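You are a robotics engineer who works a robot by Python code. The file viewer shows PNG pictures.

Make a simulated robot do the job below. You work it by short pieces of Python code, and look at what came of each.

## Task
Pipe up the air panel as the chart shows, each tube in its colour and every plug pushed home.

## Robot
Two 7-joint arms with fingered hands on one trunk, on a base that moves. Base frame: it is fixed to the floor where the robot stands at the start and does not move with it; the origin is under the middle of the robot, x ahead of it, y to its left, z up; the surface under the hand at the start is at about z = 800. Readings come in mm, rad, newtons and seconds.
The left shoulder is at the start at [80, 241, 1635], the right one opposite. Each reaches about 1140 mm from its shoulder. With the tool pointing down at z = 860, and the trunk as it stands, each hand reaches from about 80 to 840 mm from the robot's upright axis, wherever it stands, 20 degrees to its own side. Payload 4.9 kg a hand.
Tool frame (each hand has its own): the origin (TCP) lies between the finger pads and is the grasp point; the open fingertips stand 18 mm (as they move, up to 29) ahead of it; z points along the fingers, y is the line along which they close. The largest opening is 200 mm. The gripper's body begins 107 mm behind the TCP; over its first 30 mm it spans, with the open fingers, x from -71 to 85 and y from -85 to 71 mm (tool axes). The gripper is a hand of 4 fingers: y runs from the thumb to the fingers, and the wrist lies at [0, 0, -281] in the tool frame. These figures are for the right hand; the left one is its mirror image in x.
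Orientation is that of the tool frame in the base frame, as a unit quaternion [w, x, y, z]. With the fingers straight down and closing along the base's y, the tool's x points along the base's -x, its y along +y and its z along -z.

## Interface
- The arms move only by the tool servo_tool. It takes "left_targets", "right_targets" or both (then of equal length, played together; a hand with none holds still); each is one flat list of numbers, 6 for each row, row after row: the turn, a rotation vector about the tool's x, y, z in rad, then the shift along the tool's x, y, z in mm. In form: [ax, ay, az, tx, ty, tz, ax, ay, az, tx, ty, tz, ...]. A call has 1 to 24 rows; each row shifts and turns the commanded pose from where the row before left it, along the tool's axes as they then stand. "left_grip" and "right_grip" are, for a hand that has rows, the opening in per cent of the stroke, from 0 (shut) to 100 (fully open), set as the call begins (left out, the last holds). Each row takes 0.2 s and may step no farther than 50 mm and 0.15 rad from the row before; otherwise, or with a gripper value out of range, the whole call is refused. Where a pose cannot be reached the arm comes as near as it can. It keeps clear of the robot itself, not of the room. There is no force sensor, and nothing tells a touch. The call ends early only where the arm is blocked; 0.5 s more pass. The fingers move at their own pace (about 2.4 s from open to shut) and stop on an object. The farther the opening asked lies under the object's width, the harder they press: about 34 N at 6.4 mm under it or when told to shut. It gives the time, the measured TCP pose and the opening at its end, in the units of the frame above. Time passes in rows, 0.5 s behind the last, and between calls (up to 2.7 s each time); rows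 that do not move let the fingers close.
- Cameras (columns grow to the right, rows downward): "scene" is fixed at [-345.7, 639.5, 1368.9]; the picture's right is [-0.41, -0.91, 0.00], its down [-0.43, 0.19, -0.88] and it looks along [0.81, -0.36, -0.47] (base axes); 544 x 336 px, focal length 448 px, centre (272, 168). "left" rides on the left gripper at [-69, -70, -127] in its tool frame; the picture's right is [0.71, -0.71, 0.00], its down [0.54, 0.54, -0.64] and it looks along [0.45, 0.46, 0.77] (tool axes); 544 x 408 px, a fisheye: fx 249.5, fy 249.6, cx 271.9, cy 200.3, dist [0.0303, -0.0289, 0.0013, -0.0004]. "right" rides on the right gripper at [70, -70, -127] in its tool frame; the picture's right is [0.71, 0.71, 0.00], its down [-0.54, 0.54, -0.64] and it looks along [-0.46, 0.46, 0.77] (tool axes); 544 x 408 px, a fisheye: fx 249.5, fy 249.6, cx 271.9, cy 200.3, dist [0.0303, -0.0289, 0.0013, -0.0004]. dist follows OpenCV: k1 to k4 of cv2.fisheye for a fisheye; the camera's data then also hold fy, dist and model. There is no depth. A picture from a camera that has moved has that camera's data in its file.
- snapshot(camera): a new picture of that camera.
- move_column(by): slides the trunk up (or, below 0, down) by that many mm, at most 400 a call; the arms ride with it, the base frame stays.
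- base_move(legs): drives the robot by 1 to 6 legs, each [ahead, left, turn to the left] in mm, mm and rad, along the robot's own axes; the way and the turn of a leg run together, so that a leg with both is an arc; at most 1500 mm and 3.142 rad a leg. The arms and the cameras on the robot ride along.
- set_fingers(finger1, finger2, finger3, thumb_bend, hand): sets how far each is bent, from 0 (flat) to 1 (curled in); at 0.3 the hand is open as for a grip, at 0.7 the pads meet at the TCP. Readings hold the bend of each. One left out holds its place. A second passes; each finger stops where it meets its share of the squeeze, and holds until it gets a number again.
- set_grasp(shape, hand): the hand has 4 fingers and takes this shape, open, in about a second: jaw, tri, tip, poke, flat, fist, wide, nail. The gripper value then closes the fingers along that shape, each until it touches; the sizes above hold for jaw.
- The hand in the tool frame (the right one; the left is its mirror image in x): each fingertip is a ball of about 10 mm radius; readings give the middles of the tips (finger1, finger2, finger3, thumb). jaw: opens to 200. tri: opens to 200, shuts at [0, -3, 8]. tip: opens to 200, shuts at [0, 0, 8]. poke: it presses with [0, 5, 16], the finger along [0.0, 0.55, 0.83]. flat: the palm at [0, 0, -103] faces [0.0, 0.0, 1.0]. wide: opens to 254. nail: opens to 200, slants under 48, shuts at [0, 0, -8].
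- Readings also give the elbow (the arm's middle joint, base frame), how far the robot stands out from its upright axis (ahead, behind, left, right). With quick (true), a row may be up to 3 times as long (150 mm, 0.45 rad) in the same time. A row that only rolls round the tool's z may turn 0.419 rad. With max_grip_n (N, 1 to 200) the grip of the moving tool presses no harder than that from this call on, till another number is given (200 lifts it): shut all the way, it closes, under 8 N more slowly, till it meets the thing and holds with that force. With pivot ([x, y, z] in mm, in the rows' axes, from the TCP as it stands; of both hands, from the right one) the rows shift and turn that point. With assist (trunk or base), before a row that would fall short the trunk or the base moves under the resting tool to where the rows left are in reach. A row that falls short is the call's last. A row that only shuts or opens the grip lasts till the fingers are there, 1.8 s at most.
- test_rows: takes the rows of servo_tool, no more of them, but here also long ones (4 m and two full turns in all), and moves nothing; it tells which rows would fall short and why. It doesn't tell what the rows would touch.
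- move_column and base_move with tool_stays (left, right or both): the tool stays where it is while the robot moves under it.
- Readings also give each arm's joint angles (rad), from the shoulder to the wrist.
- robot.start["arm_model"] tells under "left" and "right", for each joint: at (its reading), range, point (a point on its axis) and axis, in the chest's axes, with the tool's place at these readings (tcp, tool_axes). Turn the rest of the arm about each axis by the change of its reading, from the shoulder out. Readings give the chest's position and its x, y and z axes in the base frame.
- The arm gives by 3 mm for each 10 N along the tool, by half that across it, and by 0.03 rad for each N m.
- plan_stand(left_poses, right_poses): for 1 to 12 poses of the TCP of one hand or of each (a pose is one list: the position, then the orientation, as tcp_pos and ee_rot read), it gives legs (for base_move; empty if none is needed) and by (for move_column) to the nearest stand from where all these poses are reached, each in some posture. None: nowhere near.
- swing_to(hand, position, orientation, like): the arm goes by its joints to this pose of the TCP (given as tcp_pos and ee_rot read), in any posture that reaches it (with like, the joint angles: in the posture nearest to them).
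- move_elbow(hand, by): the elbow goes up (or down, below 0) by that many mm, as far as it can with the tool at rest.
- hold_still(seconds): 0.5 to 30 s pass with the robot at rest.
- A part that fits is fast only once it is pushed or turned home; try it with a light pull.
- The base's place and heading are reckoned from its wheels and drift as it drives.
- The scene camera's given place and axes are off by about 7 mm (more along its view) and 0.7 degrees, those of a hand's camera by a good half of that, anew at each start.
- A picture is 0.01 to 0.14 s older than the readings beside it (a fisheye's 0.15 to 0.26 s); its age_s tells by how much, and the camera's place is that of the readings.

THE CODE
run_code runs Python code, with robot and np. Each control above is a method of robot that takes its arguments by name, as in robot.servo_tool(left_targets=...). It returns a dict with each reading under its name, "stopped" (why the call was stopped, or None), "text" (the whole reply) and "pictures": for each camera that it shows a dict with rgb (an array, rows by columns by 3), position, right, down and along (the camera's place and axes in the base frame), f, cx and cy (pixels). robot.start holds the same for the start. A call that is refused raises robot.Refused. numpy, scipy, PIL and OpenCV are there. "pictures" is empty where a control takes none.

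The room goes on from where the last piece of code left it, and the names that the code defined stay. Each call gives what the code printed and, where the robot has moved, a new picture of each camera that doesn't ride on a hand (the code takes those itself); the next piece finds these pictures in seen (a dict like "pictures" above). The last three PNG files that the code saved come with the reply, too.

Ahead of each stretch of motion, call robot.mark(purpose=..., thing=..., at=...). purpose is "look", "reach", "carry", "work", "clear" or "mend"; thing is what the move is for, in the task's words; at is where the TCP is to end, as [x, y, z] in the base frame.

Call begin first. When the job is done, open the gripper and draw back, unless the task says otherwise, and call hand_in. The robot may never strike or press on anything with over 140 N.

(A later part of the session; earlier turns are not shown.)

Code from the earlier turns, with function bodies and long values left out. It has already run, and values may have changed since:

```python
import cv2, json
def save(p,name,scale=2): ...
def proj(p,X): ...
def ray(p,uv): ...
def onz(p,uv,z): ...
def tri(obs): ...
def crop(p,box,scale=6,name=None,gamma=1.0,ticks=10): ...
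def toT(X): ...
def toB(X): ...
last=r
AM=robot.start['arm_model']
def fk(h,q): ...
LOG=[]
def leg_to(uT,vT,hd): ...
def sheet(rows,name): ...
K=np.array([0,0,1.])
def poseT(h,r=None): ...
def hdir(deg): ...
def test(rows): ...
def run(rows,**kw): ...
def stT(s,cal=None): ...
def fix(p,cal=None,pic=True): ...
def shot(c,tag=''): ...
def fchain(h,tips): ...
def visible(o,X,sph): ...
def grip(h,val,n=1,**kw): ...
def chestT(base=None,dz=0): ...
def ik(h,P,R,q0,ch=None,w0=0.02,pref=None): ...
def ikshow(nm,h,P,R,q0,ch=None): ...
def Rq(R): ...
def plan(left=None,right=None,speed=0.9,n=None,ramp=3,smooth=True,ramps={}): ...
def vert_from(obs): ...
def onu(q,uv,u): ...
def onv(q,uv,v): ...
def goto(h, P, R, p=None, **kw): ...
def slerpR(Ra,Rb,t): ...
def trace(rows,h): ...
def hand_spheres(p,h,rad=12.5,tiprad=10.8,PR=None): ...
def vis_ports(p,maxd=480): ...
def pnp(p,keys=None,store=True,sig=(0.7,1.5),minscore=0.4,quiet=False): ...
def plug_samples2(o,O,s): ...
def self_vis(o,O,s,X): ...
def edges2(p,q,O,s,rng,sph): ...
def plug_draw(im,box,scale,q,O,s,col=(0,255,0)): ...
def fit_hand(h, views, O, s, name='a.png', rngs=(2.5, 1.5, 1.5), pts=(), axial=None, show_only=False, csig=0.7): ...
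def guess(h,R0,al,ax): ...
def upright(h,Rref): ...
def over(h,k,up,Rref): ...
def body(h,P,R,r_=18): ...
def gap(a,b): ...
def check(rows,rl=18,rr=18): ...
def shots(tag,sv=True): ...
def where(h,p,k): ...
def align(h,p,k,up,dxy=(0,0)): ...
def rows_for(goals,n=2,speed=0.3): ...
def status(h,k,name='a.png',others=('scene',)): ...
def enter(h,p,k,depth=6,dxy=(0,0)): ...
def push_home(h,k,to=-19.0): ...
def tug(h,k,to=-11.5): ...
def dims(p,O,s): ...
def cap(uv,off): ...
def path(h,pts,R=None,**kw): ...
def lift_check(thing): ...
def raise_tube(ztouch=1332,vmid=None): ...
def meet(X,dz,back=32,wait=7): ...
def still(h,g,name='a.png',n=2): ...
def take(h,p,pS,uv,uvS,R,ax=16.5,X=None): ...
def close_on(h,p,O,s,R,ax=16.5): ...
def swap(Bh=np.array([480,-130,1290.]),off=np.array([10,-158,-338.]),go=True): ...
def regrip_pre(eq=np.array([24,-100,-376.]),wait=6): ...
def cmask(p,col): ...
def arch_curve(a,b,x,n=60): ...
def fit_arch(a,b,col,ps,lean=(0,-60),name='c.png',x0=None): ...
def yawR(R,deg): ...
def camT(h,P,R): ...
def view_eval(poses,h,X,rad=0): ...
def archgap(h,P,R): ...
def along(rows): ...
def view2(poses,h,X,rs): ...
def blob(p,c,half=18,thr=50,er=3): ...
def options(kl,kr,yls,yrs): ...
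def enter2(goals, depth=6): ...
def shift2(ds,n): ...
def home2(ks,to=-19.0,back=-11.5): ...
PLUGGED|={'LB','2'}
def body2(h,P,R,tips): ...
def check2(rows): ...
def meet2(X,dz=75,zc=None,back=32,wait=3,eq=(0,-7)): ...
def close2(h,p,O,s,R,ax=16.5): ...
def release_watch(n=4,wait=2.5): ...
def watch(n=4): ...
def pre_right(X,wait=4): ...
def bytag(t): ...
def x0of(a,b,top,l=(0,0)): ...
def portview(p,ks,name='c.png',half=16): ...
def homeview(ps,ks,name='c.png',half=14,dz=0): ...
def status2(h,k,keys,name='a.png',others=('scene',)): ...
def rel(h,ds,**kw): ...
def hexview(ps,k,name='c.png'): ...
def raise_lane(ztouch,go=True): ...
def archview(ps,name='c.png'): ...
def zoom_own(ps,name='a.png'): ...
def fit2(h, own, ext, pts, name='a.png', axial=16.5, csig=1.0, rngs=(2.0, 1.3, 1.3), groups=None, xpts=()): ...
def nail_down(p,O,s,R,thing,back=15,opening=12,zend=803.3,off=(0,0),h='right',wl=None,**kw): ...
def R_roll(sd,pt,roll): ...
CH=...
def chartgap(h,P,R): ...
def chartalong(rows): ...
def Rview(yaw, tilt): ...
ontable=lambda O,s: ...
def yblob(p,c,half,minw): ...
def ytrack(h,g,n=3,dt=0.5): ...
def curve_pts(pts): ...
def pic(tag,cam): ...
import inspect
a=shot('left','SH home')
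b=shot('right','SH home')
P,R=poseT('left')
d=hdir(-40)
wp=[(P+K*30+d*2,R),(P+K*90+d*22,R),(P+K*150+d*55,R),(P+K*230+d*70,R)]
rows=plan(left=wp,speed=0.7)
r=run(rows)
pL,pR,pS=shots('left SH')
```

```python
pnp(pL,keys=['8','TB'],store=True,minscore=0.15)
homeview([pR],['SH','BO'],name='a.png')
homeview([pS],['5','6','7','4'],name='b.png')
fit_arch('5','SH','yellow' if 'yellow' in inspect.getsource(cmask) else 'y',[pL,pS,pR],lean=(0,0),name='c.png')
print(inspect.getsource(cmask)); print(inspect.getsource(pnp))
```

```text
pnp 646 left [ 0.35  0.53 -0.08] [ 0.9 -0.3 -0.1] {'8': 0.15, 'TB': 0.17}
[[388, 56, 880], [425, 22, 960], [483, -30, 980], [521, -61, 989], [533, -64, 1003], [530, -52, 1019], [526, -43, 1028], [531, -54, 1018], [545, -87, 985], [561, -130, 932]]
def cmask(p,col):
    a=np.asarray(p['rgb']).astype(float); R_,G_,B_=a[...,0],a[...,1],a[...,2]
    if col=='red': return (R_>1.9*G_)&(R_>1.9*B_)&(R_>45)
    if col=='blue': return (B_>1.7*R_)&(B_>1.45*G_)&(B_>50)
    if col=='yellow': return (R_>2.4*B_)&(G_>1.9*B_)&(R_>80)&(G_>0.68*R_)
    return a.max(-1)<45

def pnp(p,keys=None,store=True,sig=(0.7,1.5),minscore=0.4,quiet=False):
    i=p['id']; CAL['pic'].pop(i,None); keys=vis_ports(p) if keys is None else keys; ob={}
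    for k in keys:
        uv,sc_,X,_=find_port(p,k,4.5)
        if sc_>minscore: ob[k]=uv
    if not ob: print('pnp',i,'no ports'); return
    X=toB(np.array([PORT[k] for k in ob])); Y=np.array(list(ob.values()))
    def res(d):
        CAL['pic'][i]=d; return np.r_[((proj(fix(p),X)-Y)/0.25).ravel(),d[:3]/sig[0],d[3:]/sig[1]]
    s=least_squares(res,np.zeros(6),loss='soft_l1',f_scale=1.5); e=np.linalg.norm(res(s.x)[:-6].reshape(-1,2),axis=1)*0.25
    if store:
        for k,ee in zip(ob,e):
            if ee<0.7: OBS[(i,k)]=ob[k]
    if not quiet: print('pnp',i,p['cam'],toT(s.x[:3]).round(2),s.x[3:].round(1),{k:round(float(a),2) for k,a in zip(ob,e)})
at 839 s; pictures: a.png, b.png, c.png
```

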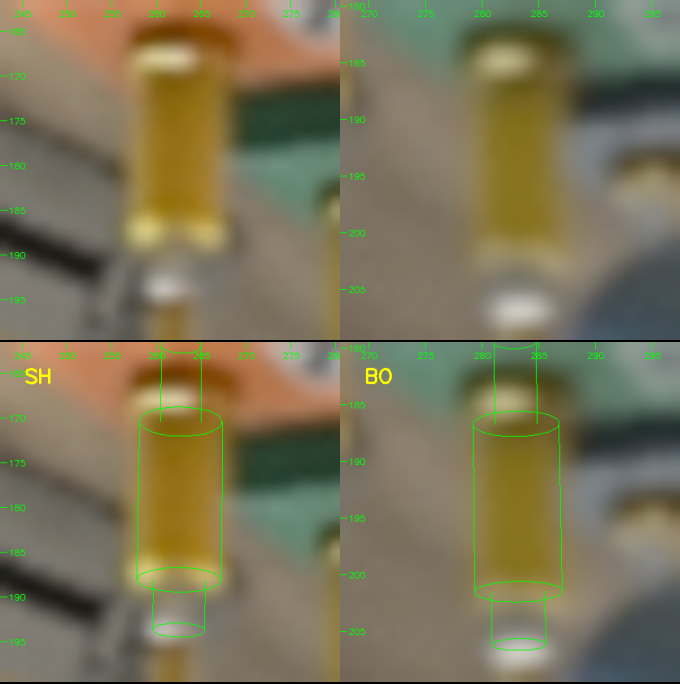

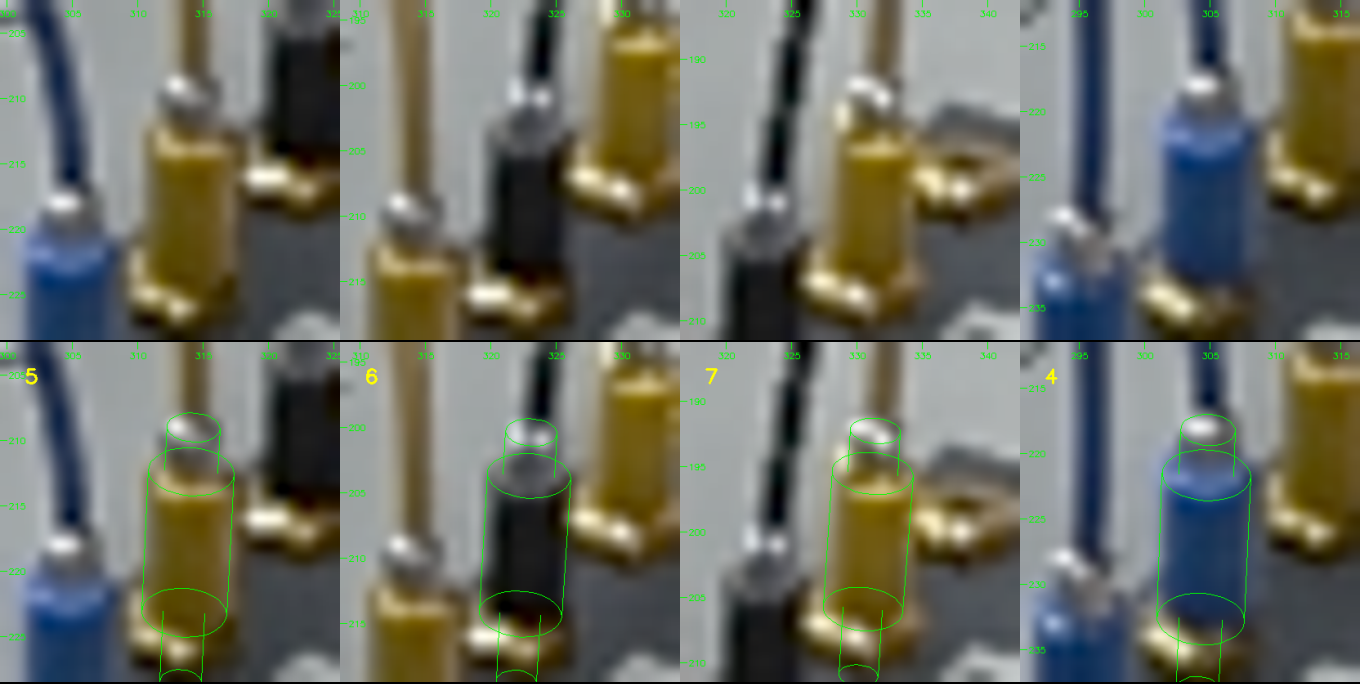

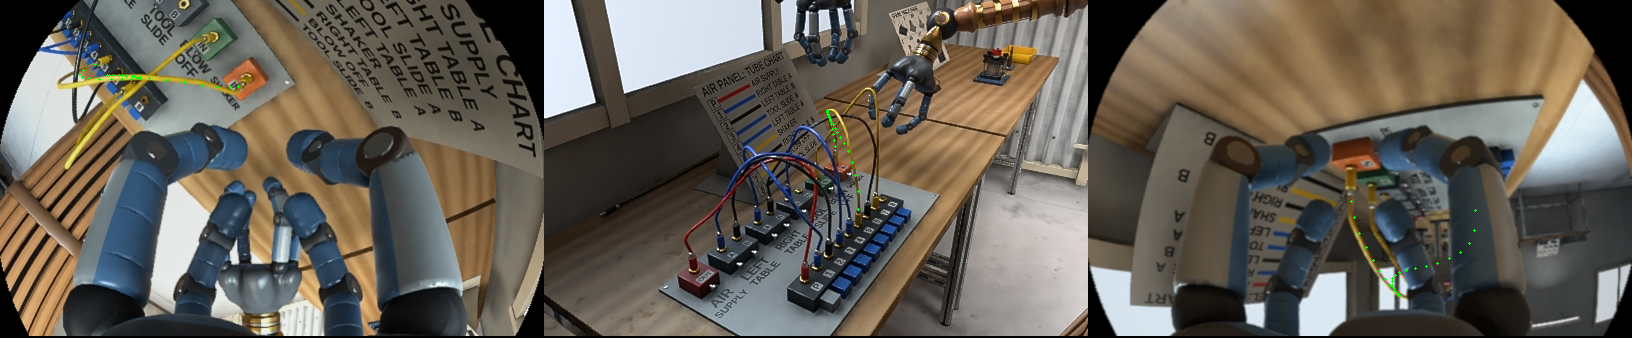

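```python
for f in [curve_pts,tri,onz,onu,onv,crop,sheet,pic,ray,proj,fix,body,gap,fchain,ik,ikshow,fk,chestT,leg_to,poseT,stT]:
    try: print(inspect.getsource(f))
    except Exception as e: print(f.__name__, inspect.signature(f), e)
print([(p['id'],p['cam'],p['tag']) for p in LOG if p['cam']!='scene'][:400])
```

```text
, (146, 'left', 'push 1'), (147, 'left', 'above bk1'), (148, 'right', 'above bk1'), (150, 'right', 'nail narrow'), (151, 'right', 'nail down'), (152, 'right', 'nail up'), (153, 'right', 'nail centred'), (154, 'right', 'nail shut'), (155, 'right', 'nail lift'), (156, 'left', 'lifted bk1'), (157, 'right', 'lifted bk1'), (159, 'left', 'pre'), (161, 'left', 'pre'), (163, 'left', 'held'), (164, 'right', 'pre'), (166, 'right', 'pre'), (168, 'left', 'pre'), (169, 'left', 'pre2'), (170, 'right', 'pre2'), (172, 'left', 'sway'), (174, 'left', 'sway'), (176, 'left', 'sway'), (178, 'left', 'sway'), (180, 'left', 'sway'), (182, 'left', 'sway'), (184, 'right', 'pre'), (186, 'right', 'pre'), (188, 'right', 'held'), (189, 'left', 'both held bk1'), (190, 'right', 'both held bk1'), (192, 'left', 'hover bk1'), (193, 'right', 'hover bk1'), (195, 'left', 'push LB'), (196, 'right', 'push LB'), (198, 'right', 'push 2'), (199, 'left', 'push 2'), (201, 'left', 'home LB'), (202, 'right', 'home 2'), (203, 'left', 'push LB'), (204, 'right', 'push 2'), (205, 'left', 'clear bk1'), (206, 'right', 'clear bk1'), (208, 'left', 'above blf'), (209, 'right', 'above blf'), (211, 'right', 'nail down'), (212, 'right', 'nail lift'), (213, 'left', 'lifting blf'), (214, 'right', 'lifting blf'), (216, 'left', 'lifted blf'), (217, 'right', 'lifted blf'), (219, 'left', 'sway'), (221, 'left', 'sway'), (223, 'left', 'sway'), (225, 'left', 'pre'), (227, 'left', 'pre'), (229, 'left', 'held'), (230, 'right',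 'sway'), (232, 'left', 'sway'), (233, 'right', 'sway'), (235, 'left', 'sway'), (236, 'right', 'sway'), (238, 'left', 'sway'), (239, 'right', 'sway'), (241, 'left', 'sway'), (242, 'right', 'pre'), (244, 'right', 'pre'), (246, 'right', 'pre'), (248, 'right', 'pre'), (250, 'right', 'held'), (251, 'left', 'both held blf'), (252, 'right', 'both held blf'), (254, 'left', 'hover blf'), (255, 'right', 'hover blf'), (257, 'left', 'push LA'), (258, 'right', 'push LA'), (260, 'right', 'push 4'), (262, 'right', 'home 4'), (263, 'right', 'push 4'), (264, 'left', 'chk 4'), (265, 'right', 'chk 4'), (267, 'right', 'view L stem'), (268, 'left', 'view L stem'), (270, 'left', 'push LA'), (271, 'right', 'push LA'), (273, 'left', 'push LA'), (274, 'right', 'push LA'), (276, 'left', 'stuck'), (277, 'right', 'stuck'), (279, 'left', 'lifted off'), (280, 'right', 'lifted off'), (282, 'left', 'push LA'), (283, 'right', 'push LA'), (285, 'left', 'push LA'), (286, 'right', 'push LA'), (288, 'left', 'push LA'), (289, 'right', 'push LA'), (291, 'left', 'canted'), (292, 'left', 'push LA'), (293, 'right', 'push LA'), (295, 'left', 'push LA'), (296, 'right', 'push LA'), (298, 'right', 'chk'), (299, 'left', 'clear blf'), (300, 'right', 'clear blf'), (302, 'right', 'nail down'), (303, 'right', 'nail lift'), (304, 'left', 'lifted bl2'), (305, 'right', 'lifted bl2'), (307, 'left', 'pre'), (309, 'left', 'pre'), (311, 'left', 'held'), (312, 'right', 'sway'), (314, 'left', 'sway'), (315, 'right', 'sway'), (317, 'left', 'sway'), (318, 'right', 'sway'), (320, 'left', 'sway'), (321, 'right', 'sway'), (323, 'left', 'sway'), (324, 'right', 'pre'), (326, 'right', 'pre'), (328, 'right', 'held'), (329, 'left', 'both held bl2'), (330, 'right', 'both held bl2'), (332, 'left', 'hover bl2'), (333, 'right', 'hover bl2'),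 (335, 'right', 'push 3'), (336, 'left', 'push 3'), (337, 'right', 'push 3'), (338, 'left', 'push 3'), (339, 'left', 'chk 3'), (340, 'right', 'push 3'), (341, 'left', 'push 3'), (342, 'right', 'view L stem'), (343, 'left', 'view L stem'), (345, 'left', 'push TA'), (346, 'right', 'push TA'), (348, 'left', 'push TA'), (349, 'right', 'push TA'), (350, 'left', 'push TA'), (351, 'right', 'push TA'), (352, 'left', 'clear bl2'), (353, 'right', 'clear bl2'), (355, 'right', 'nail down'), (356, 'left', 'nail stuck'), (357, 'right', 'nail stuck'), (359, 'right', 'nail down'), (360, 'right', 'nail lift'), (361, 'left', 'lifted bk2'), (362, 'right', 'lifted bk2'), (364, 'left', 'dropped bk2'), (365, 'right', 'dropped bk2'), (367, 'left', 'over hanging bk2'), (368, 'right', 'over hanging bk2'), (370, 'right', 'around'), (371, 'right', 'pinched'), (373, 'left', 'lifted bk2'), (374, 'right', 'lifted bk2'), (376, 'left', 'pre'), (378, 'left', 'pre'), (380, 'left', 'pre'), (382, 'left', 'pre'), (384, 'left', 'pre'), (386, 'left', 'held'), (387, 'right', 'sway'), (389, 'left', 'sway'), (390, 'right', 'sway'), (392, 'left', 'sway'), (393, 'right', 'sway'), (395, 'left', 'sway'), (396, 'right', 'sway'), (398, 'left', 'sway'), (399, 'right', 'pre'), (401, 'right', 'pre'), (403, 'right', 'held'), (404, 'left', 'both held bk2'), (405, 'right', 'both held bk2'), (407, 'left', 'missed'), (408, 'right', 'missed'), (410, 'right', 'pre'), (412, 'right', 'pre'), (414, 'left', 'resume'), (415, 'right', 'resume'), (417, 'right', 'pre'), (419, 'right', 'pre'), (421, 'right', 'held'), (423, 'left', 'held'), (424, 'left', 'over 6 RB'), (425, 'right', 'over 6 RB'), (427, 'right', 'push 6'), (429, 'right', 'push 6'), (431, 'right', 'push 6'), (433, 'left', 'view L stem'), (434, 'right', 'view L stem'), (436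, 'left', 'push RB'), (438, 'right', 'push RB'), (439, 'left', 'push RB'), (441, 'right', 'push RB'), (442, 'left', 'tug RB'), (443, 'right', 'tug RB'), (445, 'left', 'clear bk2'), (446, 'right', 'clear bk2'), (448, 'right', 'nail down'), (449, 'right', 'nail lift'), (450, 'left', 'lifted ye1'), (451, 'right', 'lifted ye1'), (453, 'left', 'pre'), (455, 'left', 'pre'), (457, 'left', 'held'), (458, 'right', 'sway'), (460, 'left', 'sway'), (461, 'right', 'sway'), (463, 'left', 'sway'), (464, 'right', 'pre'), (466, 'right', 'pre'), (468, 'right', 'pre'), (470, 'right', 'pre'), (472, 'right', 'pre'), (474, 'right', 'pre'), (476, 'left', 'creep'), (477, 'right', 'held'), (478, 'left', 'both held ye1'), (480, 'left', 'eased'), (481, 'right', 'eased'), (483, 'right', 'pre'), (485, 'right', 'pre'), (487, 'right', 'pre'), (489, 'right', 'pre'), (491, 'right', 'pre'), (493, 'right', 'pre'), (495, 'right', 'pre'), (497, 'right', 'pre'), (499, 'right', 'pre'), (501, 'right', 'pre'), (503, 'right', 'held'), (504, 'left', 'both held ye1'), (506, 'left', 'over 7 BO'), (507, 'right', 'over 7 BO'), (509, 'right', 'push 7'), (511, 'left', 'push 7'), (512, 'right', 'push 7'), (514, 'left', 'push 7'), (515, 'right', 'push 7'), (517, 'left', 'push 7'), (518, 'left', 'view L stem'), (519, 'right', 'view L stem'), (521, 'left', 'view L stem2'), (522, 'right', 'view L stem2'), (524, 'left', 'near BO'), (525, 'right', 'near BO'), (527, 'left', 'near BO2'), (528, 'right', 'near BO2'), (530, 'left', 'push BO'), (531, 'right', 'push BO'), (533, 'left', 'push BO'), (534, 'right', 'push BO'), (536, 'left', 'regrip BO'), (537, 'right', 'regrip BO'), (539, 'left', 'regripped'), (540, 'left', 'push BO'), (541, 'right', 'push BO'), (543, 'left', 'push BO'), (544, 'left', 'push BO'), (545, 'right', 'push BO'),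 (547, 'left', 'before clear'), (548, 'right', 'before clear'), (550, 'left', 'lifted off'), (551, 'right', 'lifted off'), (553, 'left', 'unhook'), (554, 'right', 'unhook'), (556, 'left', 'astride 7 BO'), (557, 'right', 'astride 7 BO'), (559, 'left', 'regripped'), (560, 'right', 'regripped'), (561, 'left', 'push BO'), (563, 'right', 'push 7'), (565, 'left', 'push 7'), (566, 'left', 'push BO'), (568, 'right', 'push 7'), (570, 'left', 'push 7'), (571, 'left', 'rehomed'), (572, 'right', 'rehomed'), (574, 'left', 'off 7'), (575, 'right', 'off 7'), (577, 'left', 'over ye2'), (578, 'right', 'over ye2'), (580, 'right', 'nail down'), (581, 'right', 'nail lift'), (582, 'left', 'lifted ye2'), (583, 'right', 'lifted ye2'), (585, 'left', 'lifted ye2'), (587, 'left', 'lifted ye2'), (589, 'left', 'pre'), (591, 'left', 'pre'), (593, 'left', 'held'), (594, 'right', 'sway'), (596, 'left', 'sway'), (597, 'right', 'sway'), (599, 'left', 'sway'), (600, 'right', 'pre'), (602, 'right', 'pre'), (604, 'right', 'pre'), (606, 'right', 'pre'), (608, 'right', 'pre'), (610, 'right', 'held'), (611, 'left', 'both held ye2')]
at 839 s; pictures: none, as the robot has not moved
```

```python
save(LOG[577],'a.png'); save(LOG[450],'b.png')
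sheet([[crop(pS,(0,60,220,260),6,None,0.6,ticks=20)]],'c.png')
```

```text
at 839 s; pictures: a.png, b.png, c.png
```

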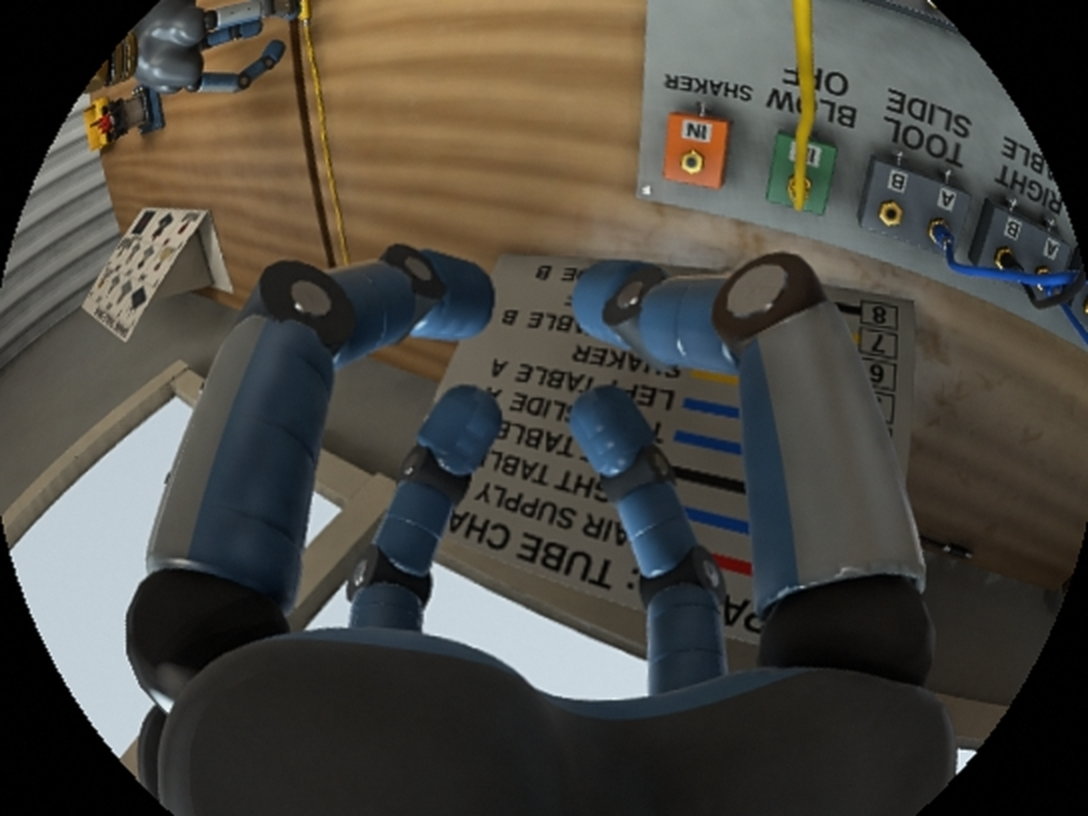

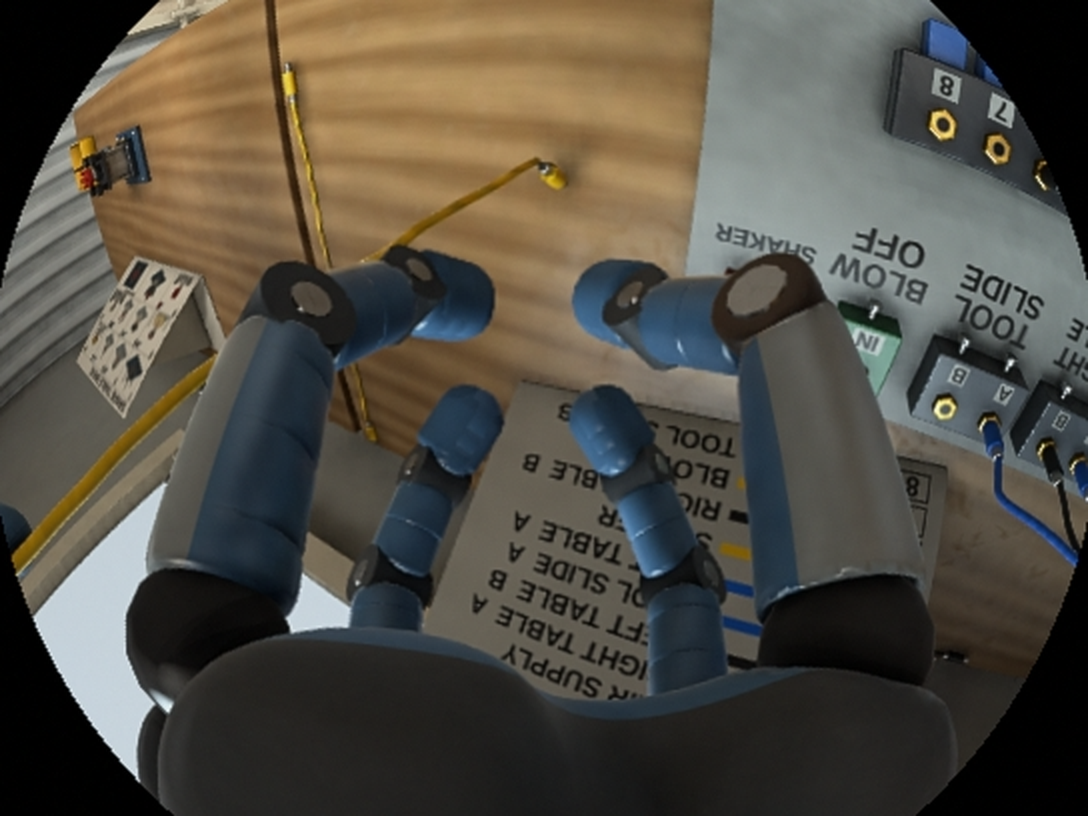

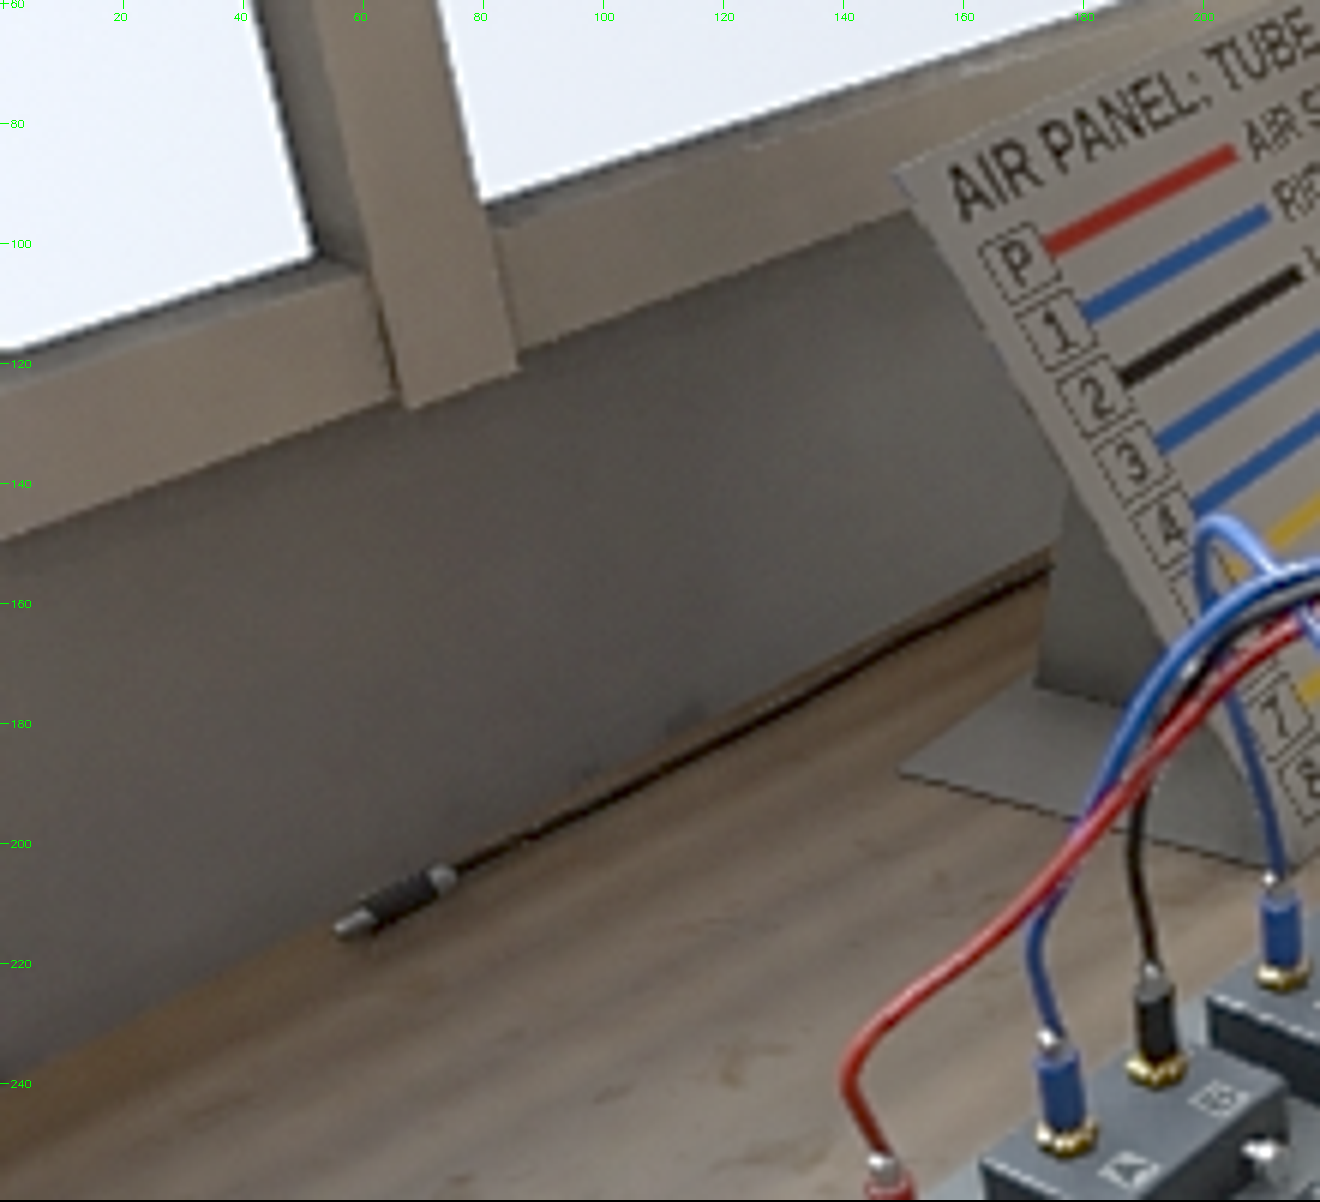

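```python
qS=fix(pS)
for uv in [(67.5,127),(85.5,121),(51,102),(79.5,93)]:
    print(uv,[onu(qS,uv,u).round() for u in (940,1000,1060)])
for uv in [(0,241),(56,211),(100,190),(140,169),(174,150.5)]:
    print('edge',uv,toT(onz(qS,uv,800.8)).round(1))
for uv in [(55.5,214.7),(61.5,212),(72,206.3),(75,205),(100,193),(140,172),(174,154.3)]:
    print('tube',uv,toT(onz(qS,uv,807 if uv[0]<80 else 803.5)).round(1))
for uv in [(149.5,188),(172.5,173.5),(215,204)]:
    print('foot',uv,toT(onz(qS,uv,803)).round(1))
X=toB(onu(qS,(67.5,127),990))
c=[]
for p in LOG:
    if p['cam']=='scene': continue
    q=fix(p); d=X-q['position']; 
    ang=np.degrees(np.arccos(d@q['along']/np.linalg.norm(d)))
    if ang>60: continue
    uv=proj(q,X)
    if 10<uv[0]<534 and 10<uv[1]<320:
        S_=hand_spheres(p,p['cam'],16,14)
        if visible(q['position'],X[None],S_)[0]: c.append((p['id'],p['cam'],p['tag'],uv.round().tolist(),toT(q['position']).round().tolist()))
print(len(c))
for a in c[::max(1,len(c)//45)]: print(a)
```

```text
(67.5, 127) [array([940., 200., 979.]), array([1000.,  165.,  953.]), array([1060.,  129.,  926.])]
(85.5, 121) [array([940., 153., 977.]), array([1000.,  115.,  951.]), array([1060.,   76.,  925.])]
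(51, 102) [array([ 940.,  223., 1045.]), array([1000.,  190., 1023.]), array([1060.,  156., 1001.])]
(79.5, 93) [array([ 940.,  153., 1045.]), array([1000.,  115., 1023.]), array([1060.,   77., 1001.])]
edge (0, 241) [929.3 408.7 800.8]
edge (56, 211) [933.1 278.1 800.8]
edge (100, 190) [926.4 162.4 800.8]
edge (140, 169) [927.4  32.5 800.8]
edge (174, 150.5) [ 931.6 -100.2  800.8]
tube (55.5, 214.7) [911.  292.5 807. ]
tube (61.5, 212) [909.4 278.6 807. ]
tube (72, 206.3) [910.2 251.1 807. ]
tube (75, 205) [909.2 243.9 807. ]
tube (100, 193) [910.4 174.3 803.5]
tube (140, 172) [910.5  47.4 803.5]
tube (174, 154.3) [909.8 -78.2 803.5]
foot (149.5, 188) [828.1  91.4 803. ]
foot (172.5, 173.5) [833.4   6.  803. ]
foot (215, 204) [645.2  59.4 803. ]
37
(0, 'left', 'start', [122.0, 184.0], [813.0, -68.0, 1228.0])
(4, 'right', 'faced', [255.0, 314.0], [541.0, -224.0, 1223.0])
(35, 'right', 'hang', [282.0, 290.0], [403.0, -179.0, 1560.0])
(42, 'right', 'above', [282.0, 290.0], [404.0, -179.0, 1560.0])
(47, 'right', 'swap end', [74.0, 216.0], [475.0, -314.0, 1114.0])
(61, 'right', 'pre1', [49.0, 215.0], [499.0, -213.0, 1076.0])
(63, 'right', 'pre1', [49.0, 215.0], [499.0, -213.0, 1076.0])
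(65, 'right', 'pre1', [49.0, 215.0], [499.0, -213.0, 1076.0])
(66, 'right', 'held', [42.0, 223.0], [502.0, -196.0, 1050.0])
(184, 'right', 'pre', [71.0, 250.0], [421.0, -386.0, 1033.0])
(186, 'right', 'pre', [71.0, 250.0], [421.0, -386.0, 1033.0])
(188, 'right', 'held', [67.0, 258.0], [422.0, -373.0, 1008.0])
(190, 'right', 'both held bk1', [67.0, 258.0], [422.0, -373.0, 1008.0])
(205, 'left', 'clear bk1', [526.0, 213.0], [631.0, 308.0, 1192.0])
(299, 'left', 'clear blf', [487.0, 223.0], [621.0, 346.0, 1214.0])
(328, 'right', 'held', [69.0, 262.0], [434.0, -371.0, 994.0])
(330, 'right', 'both held bl2', [69.0, 262.0], [434.0, -371.0, 994.0])
(503, 'right', 'held', [82.0, 263.0], [451.0, -413.0, 1000.0])
(519, 'right', 'view L stem', [243.0, 250.0], [314.0, -275.0, 965.0])
(522, 'right', 'view L stem2', [243.0, 250.0], [314.0, -276.0, 965.0])
(525, 'right', 'near BO', [243.0, 250.0], [314.0, -276.0, 965.0])
(528, 'right', 'near BO2', [243.0, 250.0], [314.0, -275.0, 965.0])
(531, 'right', 'push BO', [243.0, 250.0], [314.0, -275.0, 965.0])
(534, 'right', 'push BO', [243.0, 250.0], [314.0, -275.0, 965.0])
(537, 'right', 'regrip BO', [243.0, 250.0], [313.0, -276.0, 965.0])
(541, 'right', 'push BO', [243.0, 250.0], [313.0, -276.0, 964.0])
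(545, 'right', 'push BO', [243.0, 250.0], [315.0, -276.0, 965.0])
(548, 'right', 'before clear', [243.0, 250.0], [315.0, -276.0, 965.0])
(551, 'right', 'lifted off', [249.0, 249.0], [307.0, -273.0, 1121.0])
(554, 'right', 'unhook', [249.0, 241.0], [305.0, -278.0, 1121.0])
(630, 'right', 'above SH', [183.0, 255.0], [432.0, -448.0, 970.0])
(633, 'right', 'over SH', [183.0, 255.0], [432.0, -448.0, 971.0])
(636, 'right', 'push SH', [183.0, 255.0], [432.0, -448.0, 971.0])
(639, 'right', 'push SH', [183.0, 255.0], [432.0, -447.0, 971.0])
(642, 'right', 'push SH', [183.0, 255.0], [432.0, -448.0, 971.0])
(645, 'right', 'SH home', [183.0, 255.0], [432.0, -448.0, 971.0])
(647, 'right', 'left SH', [183.0, 255.0], [431.0, -448.0, 970.0])
at 839 s; pictures: none, as the robot has not moved
```

```python
sheet([[crop(LOG[0],(20,100,220,260),4,None,0.7,ticks=20),crop(LOG[4],(160,240,360,400),4,None,0.7,ticks=20)],[crop(LOG[35],(180,210,380,370),4,None,0.7,ticks=20),crop(LOG[205],(344,130,544,290),4,None,0.7,ticks=20)]],'a.png')
save(LOG[0],'b.png')
```

```text
at 839 s; pictures: a.png, b.png
```

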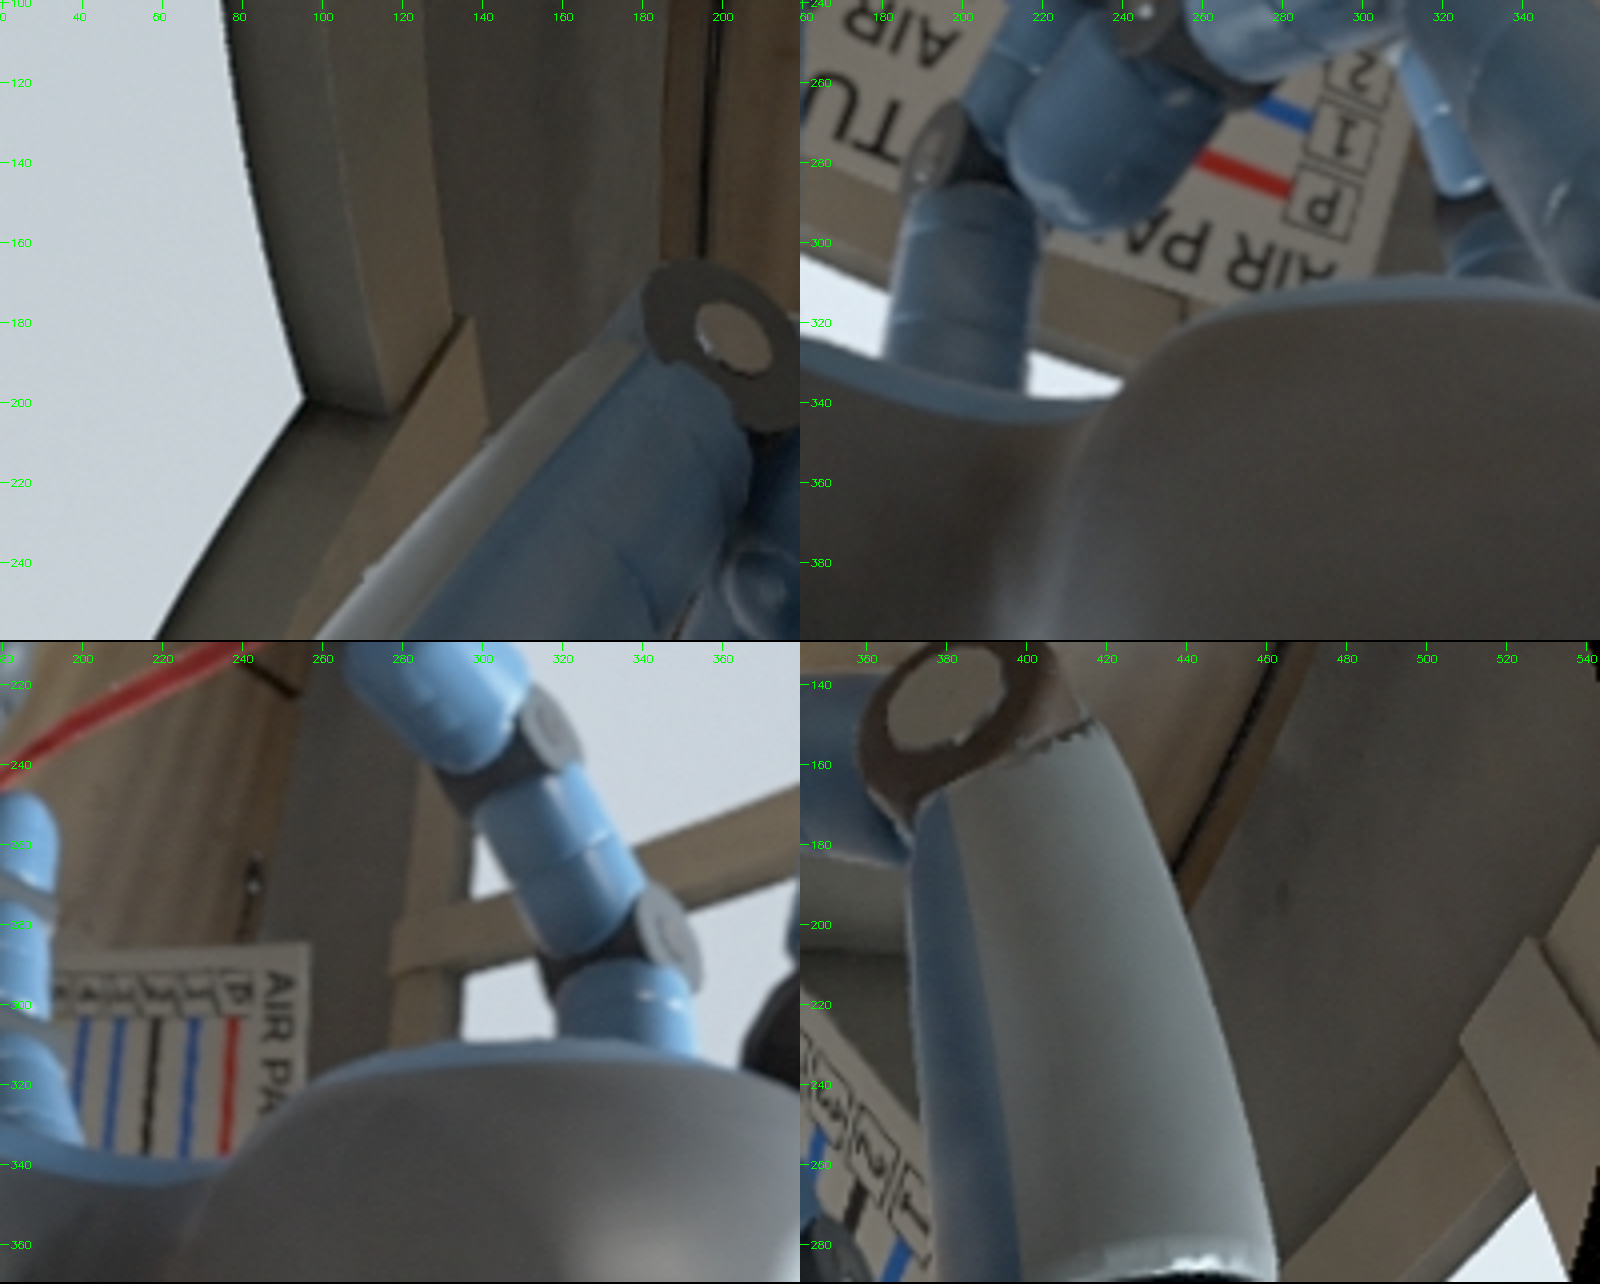

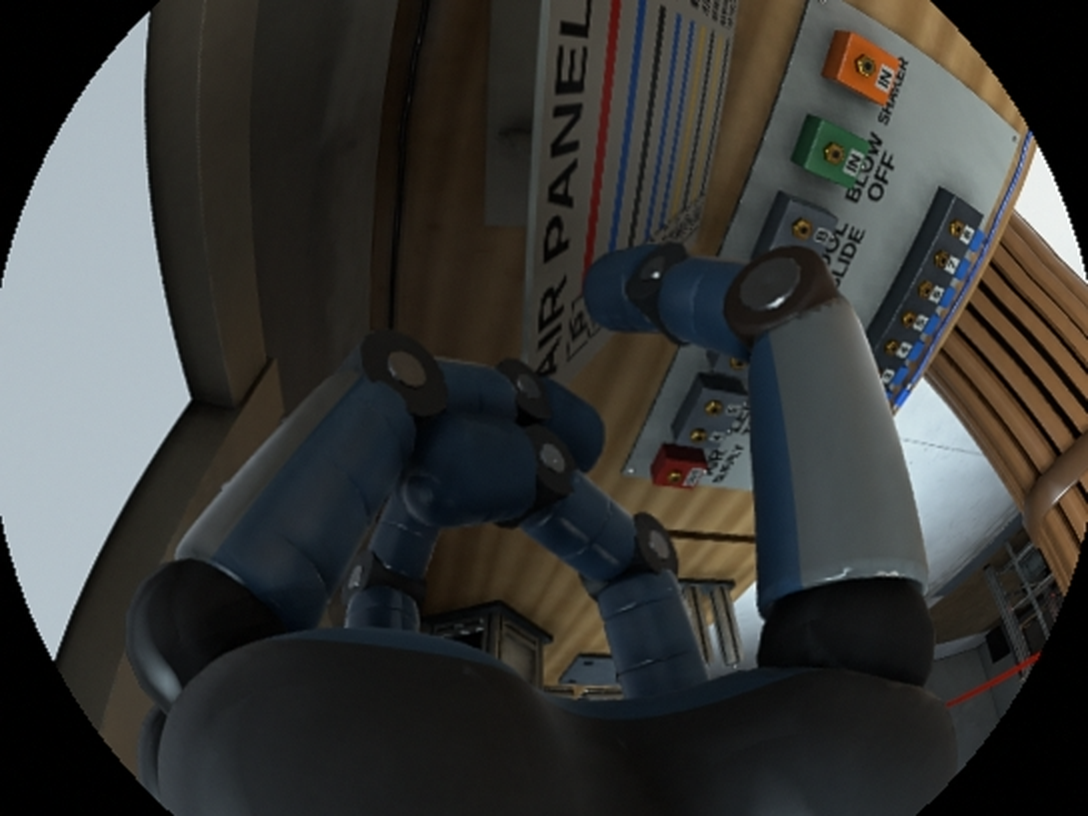

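```python
def T3(obs):
    X,e=tri([(fix(p),uv) for p,uv in obs]); print(toT(X).round(1),[a.tolist() for a in e]); return toT(X)
T3([(pS,(67.5,127)),(LOG[205],(525.5,203)),(LOG[35],(277,279))])
T3([(pS,(85.5,121)),(LOG[205],(508,228)),(LOG[35],(276.5,292)),(LOG[0],(137,178))])
T3([(pS,(79.5,93)),(LOG[205],(526.5,266.5)),(LOG[35],(295,293))])
print('chart back foot',toT(onz(fix(LOG[0]),(243,112),803)).round())
for uv in [(184,160),(186,100),(188,80),(192,40)]: print('edge',toT(onz(fix(LOG[0]),uv,800.8)).round())
for uv in [(195.5,160),(197,110),(212,10)]: print('tube',toT(onz(fix(LOG[0]),uv,803.5)).round())
print(CH.min(0),CH.max(0),CH.shape)
```

```text
[946.7 195.  974.5] [[0.5, 0.5], [-0.5, -0.1], [0.6, -0.2]]
[953.5 144.9 970.7] [[-0.1, 0.4], [0.5, 0.1], [0.1, 0.9], [1.0, 1.6]]
[ 970.1  135.8 1035.6] [[-0.8, -0.5], [0.6, 0.7], [-1.0, 0.3]]
chart back foot [828.  92. 803.]
edge [934. 215. 801.]
edge [934.  86. 801.]
edge [933.  48. 801.]
edge [934. -23. 801.]
tube [908. 209. 804.]
tube [912. 101. 804.]
tube [908. -78. 804.]
[ 653. -350.  800.] [ 851.   90. 1063.] (1200, 3)
at 839 s; pictures: none, as the robot has not moved
```

```python
def desc(R): 
    z=R[:,2]; x=R[:,0]
    return 'z az %4.0f tilt %3.0f | x az %4.0f el %3.0f'%(np.degrees(np.arctan2(z[1],z[0])),np.degrees(np.arccos(-z[2])),np.degrees(np.arctan2(x[1],x[0])),np.degrees(np.arcsin(x[2])))
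for i in [302,304,307,311,312,324,328,332,448,450,453,457,458,464,503,506,580,582,587,589,593,594,600,610,614,617,620,626,629,632]:
    p=LOG[i]; s='%d %-14s'%(i,p['tag'])
    for h in('left','right'):
        P,R=poseT(h,p['r']); s+=' | %s %s %s'%(h[0],P.round().astype(int).tolist(),desc(R))
    print(s, 't=%.0f'%p['r']['time'])
for h in('left','right'): print(h,np.round(AM[h]['range'],2).tolist(),last[h+'_joint angles'])
c=[]
for X0 in [np.array([-50,-48,900.]),np.array([-50,-48,1300.])]:
  X=toB(X0); c=[]
  for p in LOG:
    if p['cam']=='scene': continue
    q=fix(p); d=X-q['position']; ang=np.degrees(np.arccos(d@q['along']/np.linalg.norm(d)))
    if ang>62: continue
    uv=proj(q,X)
    if 10<uv[0]<534 and 10<uv[1]<310: c.append((p['id'],int(ang),uv.round().astype(int).tolist()))
  print(X0,c[:60])
```

```text
302 nail down      | l [485, -202, 1046] z az  -89 tilt  28 | x az   42 el -19 | r [311, -557, 804] z az   -2 tilt   0 | x az  180 el  -0 t=395
304 lifted bl2     | l [486, -201, 1045] z az  -89 tilt  28 | x az   42 el -19 | r [480, -296, 1325] z az   95 tilt  78 | x az   96 el  78 t=411
307 pre            | l [481, -285, 930] z az  -91 tilt  28 | x az   41 el -20 | r [480, -295, 1400] z az   95 tilt  78 | x az   96 el  78 t=417
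311 held           | l [481, -296, 905] z az  -90 tilt  28 | x az   42 el -19 | r [480, -295, 1400] z az   95 tilt  78 | x az   96 el  78 t=420
312 sway           | l [480, -128, 1288] z az  -90 tilt  28 | x az   41 el -19 | r [490, -289, 961] z az   91 tilt  28 | x az -138 el -19 t=433
324 pre            | l [480, -128, 1288] z az  -90 tilt  28 | x az   41 el -19 | r [436, -240, 956] z az   90 tilt  28 | x az -138 el -19 t=441
328 held           | l [480, -128, 1288] z az  -90 tilt  28 | x az   41 el -19 | r [437, -219, 926] z az   90 tilt  28 | x az -138 el -19 t=446
332 hover bl2      | l [566, 51, 903] z az  160 tilt   9 | x az  -63 el  -7 | r [389, 131, 902] z az   -8 tilt  11 | x az  135 el  -9 t=451
448 nail down      | l [485, -200, 1046] z az  -90 tilt  28 | x az   42 el -19 | r [339, -510, 805] z az  -19 tilt   0 | x az  174 el  -0 t=595
450 lifted ye1     | l [485, -200, 1046] z az  -90 tilt  28 | x az   42 el -19 | r [480, -296, 1322] z az   95 tilt  78 | x az   94 el  78 t=604
453 pre            | l [480, -287, 929] z az  -91 tilt  28 | x az   41 el -19 | r [480, -297, 1395] z az   95 tilt  78 | x az   96 el  78 t=610
457 held           | l [479, -300, 905] z az  -89 tilt  28 | x az   42 el -19 | r [480, -297, 1395] z az   95 tilt  78 | x az   96 el  78 t=614
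458 sway           | l [451, -153, 1290] z az  -90 tilt  28 | x az   42 el -19 | r [459, -316, 962] z az   90 tilt  28 | x az -139 el -19 t=626
464 pre            | l [449, -154, 1289] z az  -90 tilt  28 | x az   42 el -19 | r [508, -269, 957] z az   90 tilt  28 | x az -138 el -19 t=635
503 held           | l [449, -154, 1289] z az  -90 tilt  28 | x az   42 el -19 | r [454, -261, 933] z az   90 tilt  28 | x az -138 el -19 t=676
506 over 7 BO      | l [571, -54, 904] z az -128 tilt  12 | x az  -57 el   4 | r [389, -24, 900] z az   11 tilt  11 | x az  144 el  -8 t=688
580 nail down      | l [483, -200, 1046] z az  -90 tilt  28 | x az   42 el -19 | r [399, -630, 802] z az   18 tilt   0 | x az -178 el  -0 t=753
582 lifted ye2     | l [484, -200, 1046] z az  -90 tilt  28 | x az   42 el -19 | r [479, -296, 1323] z az   95 tilt  78 | x az   95 el  78 t=761
587 lifted ye2     | l [484, -200, 1046] z az  -90 tilt  28 | x az   42 el -19 | r [479, -296, 1323] z az   95 tilt  78 | x az   95 el  78 t=763
589 pre            | l [490, -295, 931] z az  -90 tilt  28 | x az   41 el -19 | r [488, -307, 1400] z az   95 tilt  78 | x az   95 el  78 t=768
593 held           | l [506, -317, 912] z az  -90 tilt  28 | x az   41 el -19 | r [488, -307, 1400] z az   95 tilt  78 | x az   95 el  78 t=772
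594 sway           | l [430, -178, 1288] z az  -90 tilt  28 | x az   41 el -19 | r [444, -336, 961] z az   89 tilt  28 | x az -139 el -20 t=788
600 pre            | l [430, -178, 1288] z az  -90 tilt  28 | x az   41 el -19 | r [481, -286, 951] z az   90 tilt  28 | x az -138 el -19 t=794
610 held           | l [430, -178, 1288] z az  -90 tilt  28 | x az   41 el -19 | r [480, -272, 921] z az   90 tilt  28 | x az -138 el -19 t=802
614 above 5        | l [505, -44, 1276] z az  162 tilt   8 | x az  -74 el  -5 | r [348, 63, 1034] z az    6 tilt   9 | x az  134 el  -6 t=814
617 over 5         | l [520, -39, 1160] z az  151 tilt   8 | x az  -81 el  -5 | r [387, 55, 900] z az    4 tilt   9 | x az  134 el  -6 t=817
620 push 5         | l [520, -39, 1160] z az  150 tilt   8 | x az  -81 el  -5 | r [387, 56, 875] z az    5 tilt   8 | x az  134 el  -5 t=819
626 off 5          | l [519, -40, 1160] z az  150 tilt   8 | x az  -81 el  -5 | r [313, 63, 1029] z az    4 tilt   8 | x az  134 el  -5 t=824
629 above SH       | l [578, -150, 974] z az  157 tilt   6 | x az  -80 el  -3 | r [494, -301, 925] z az   68 tilt  36 | x az -163 el -24 t=829
632 over SH        | l [568, -147, 907] z az  160 tilt   6 | x az  -80 el  -3 | r [495, -301, 925] z az   68 tilt  36 | x az -163 el -24 t=831
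left [[-1.87, 1.87], [-1.15, 2.16], [-2.57, 2.57], [0.03, 2.57], [-2.86, 2.86], [-2.01, 2.01], [-3.0, 3.0]] [-0.059, 1.201, -1.573, 1.025, 1.344, -1.496, -1.876]
right [[-1.87, 1.87], [-1.15, 2.16], [-2.57, 2.57], [0.03, 2.57], [-2.86, 2.86], [-2.01, 2.01], [-3.0, 3.0]] [-1.52, -0.73, 1.098, 1.653, 1.208, -0.941, -1.845]
[-50. -48. 900.] [(8, 23, [326, 288]), (9, 54, [487, 97]), (11, 60, [513, 99]), (13, 59, [510, 96]), (15, 59, [512, 100]), (17, 58, [513, 111]), (18, 59, [515, 113]), (19, 59, [515, 112]), (21, 56, [505, 113]), (31, 23, [327, 288]), (32, 57, [61, 65]), (47, 58, [524, 153]), (50, 58, [524, 153]), (53, 58, [524, 153]), (56, 58, [524, 153]), (58, 58, [524, 153]), (100, 60, [37, 77]), (116, 52, [502, 214]), (118, 56, [518, 209]), (120, 56, [518, 209]), (123, 58, [528, 209]), (125, 58, [528, 209]), (127, 59, [532, 215]), (129, 59, [532, 215]), (157, 60, [39, 74]), (164, 56, [520, 210]), (166, 56, [520, 210]), (170, 56, [520, 210]), (184, 52, [501, 201]), (186, 52, [501, 201]), (188, 54, [508, 210]), (190, 54, [508, 210]), (192, 55, [30, 239]), (195, 58, [21, 251]), (199, 58, [21, 252]), (201, 59, [18, 254]), (203, 59, [19, 253]), (205, 51, [45, 189]), (214, 40, [309, 28]), (217, 61, [38, 72]), (230, 52, [502, 211]), (233, 52, [502, 211]), (236, 52, [502, 211]), (239, 52, [502, 211]), (242, 57, [524, 208]), (244, 57, [524, 208]), (246, 57, [524, 208]), (248, 57, [524, 208]), (250, 59, [531, 217]), (252, 59, [531, 217]), (254, 57, [24, 240]), (257, 61, [12, 256]), (264, 61, [12, 256]), (268, 61, [12, 256]), (270, 61, [11, 257]), (273, 61, [11, 257]), (276, 61, [10, 256]), (279, 61, [12, 254]), (299, 54, [33, 191]), (305, 61, [37, 75])]
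[ -50.  -48. 1300.] [(614, 54, [48, 277])]
at 839 s; pictures: none, as the robot has not moved
```

```python
sheet([[np.asarray(LOG[i]['rgb']).astype(np.uint8) for i in (8,214,614)],[np.asarray(LOG[i]['rgb']).astype(np.uint8) for i in (205,116,157)]],'a.png')
print([(p['id'],p['tag'],p['cam']) for p in LOG[:10]])
save(LOG[2],'b.png')
print(last['text'])
```

```text
[(0, 'start', 'left'), (1, 'start', 'right'), (2, 'start', 'scene'), (3, 'faced', 'left'), (4, 'faced', 'right'), (5, 'faced', 'scene'), (6, 'init', 'left'), (7, 'init', 'right'), (8, 'pre red', 'left'), (9, 'pre red', 'right')]
time: 838.5
left_tcp_pos: [630.5, 170.2, 1099.4]
left_ee_rot: [0.039, 0.912, -0.404, -0.064]
left_gripper_width: 41.7
left_shape: jaw
left_bend: [0.62, 0.62, 0.62, 0.62]
left_fingertips: [[-30.9, -0.3, 8.1], [0.2, 30.7, 8.3], [29.9, 0.8, 7.8], [-0.3, -31.6, 7.0]]
left_joint angles: [-0.059, 1.201, -1.573, 1.025, 1.344, -1.496, -1.876]
left_elbow: [299.7, 346.7, 1469.4]
right_tcp_pos: [578.0, 12.1, 924.3]
right_ee_rot: [0.091, -0.444, 0.841, 0.295]
right_gripper_width: 52.3
right_shape: jaw
right_bend: [0.6, 0.6, 0.6, 0.6]
right_fingertips: [[36.2, -0.3, 8.4], [0.0, 34.5, 7.7], [-35.0, 0.2, 8.1], [-0.2, -34.5, 7.9]]
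right_joint angles: [-1.52, -0.73, 1.098, 1.653, 1.208, -0.941, -1.845]
right_elbow: [353.0, -452.0, 1288.0]
left joints allow a turn about the tool's z of: [1.047, -5.061]
trunk travel left (down, up): [-652.0, 188.0]
robot x, y, heading: [-16.0, -67.6, 0.578]
stands out: [775.0, 300.0, 320.0, 619.0]
chest position: [-11.7, -65.8, 1631.9]
chest axes: [[0.8397, 0.543, -0.0041], [-0.543, 0.8397, 0.0021], [0.0046, 0.0004, 1.0]]
at 839 s; pictures: a.png, b.png
```

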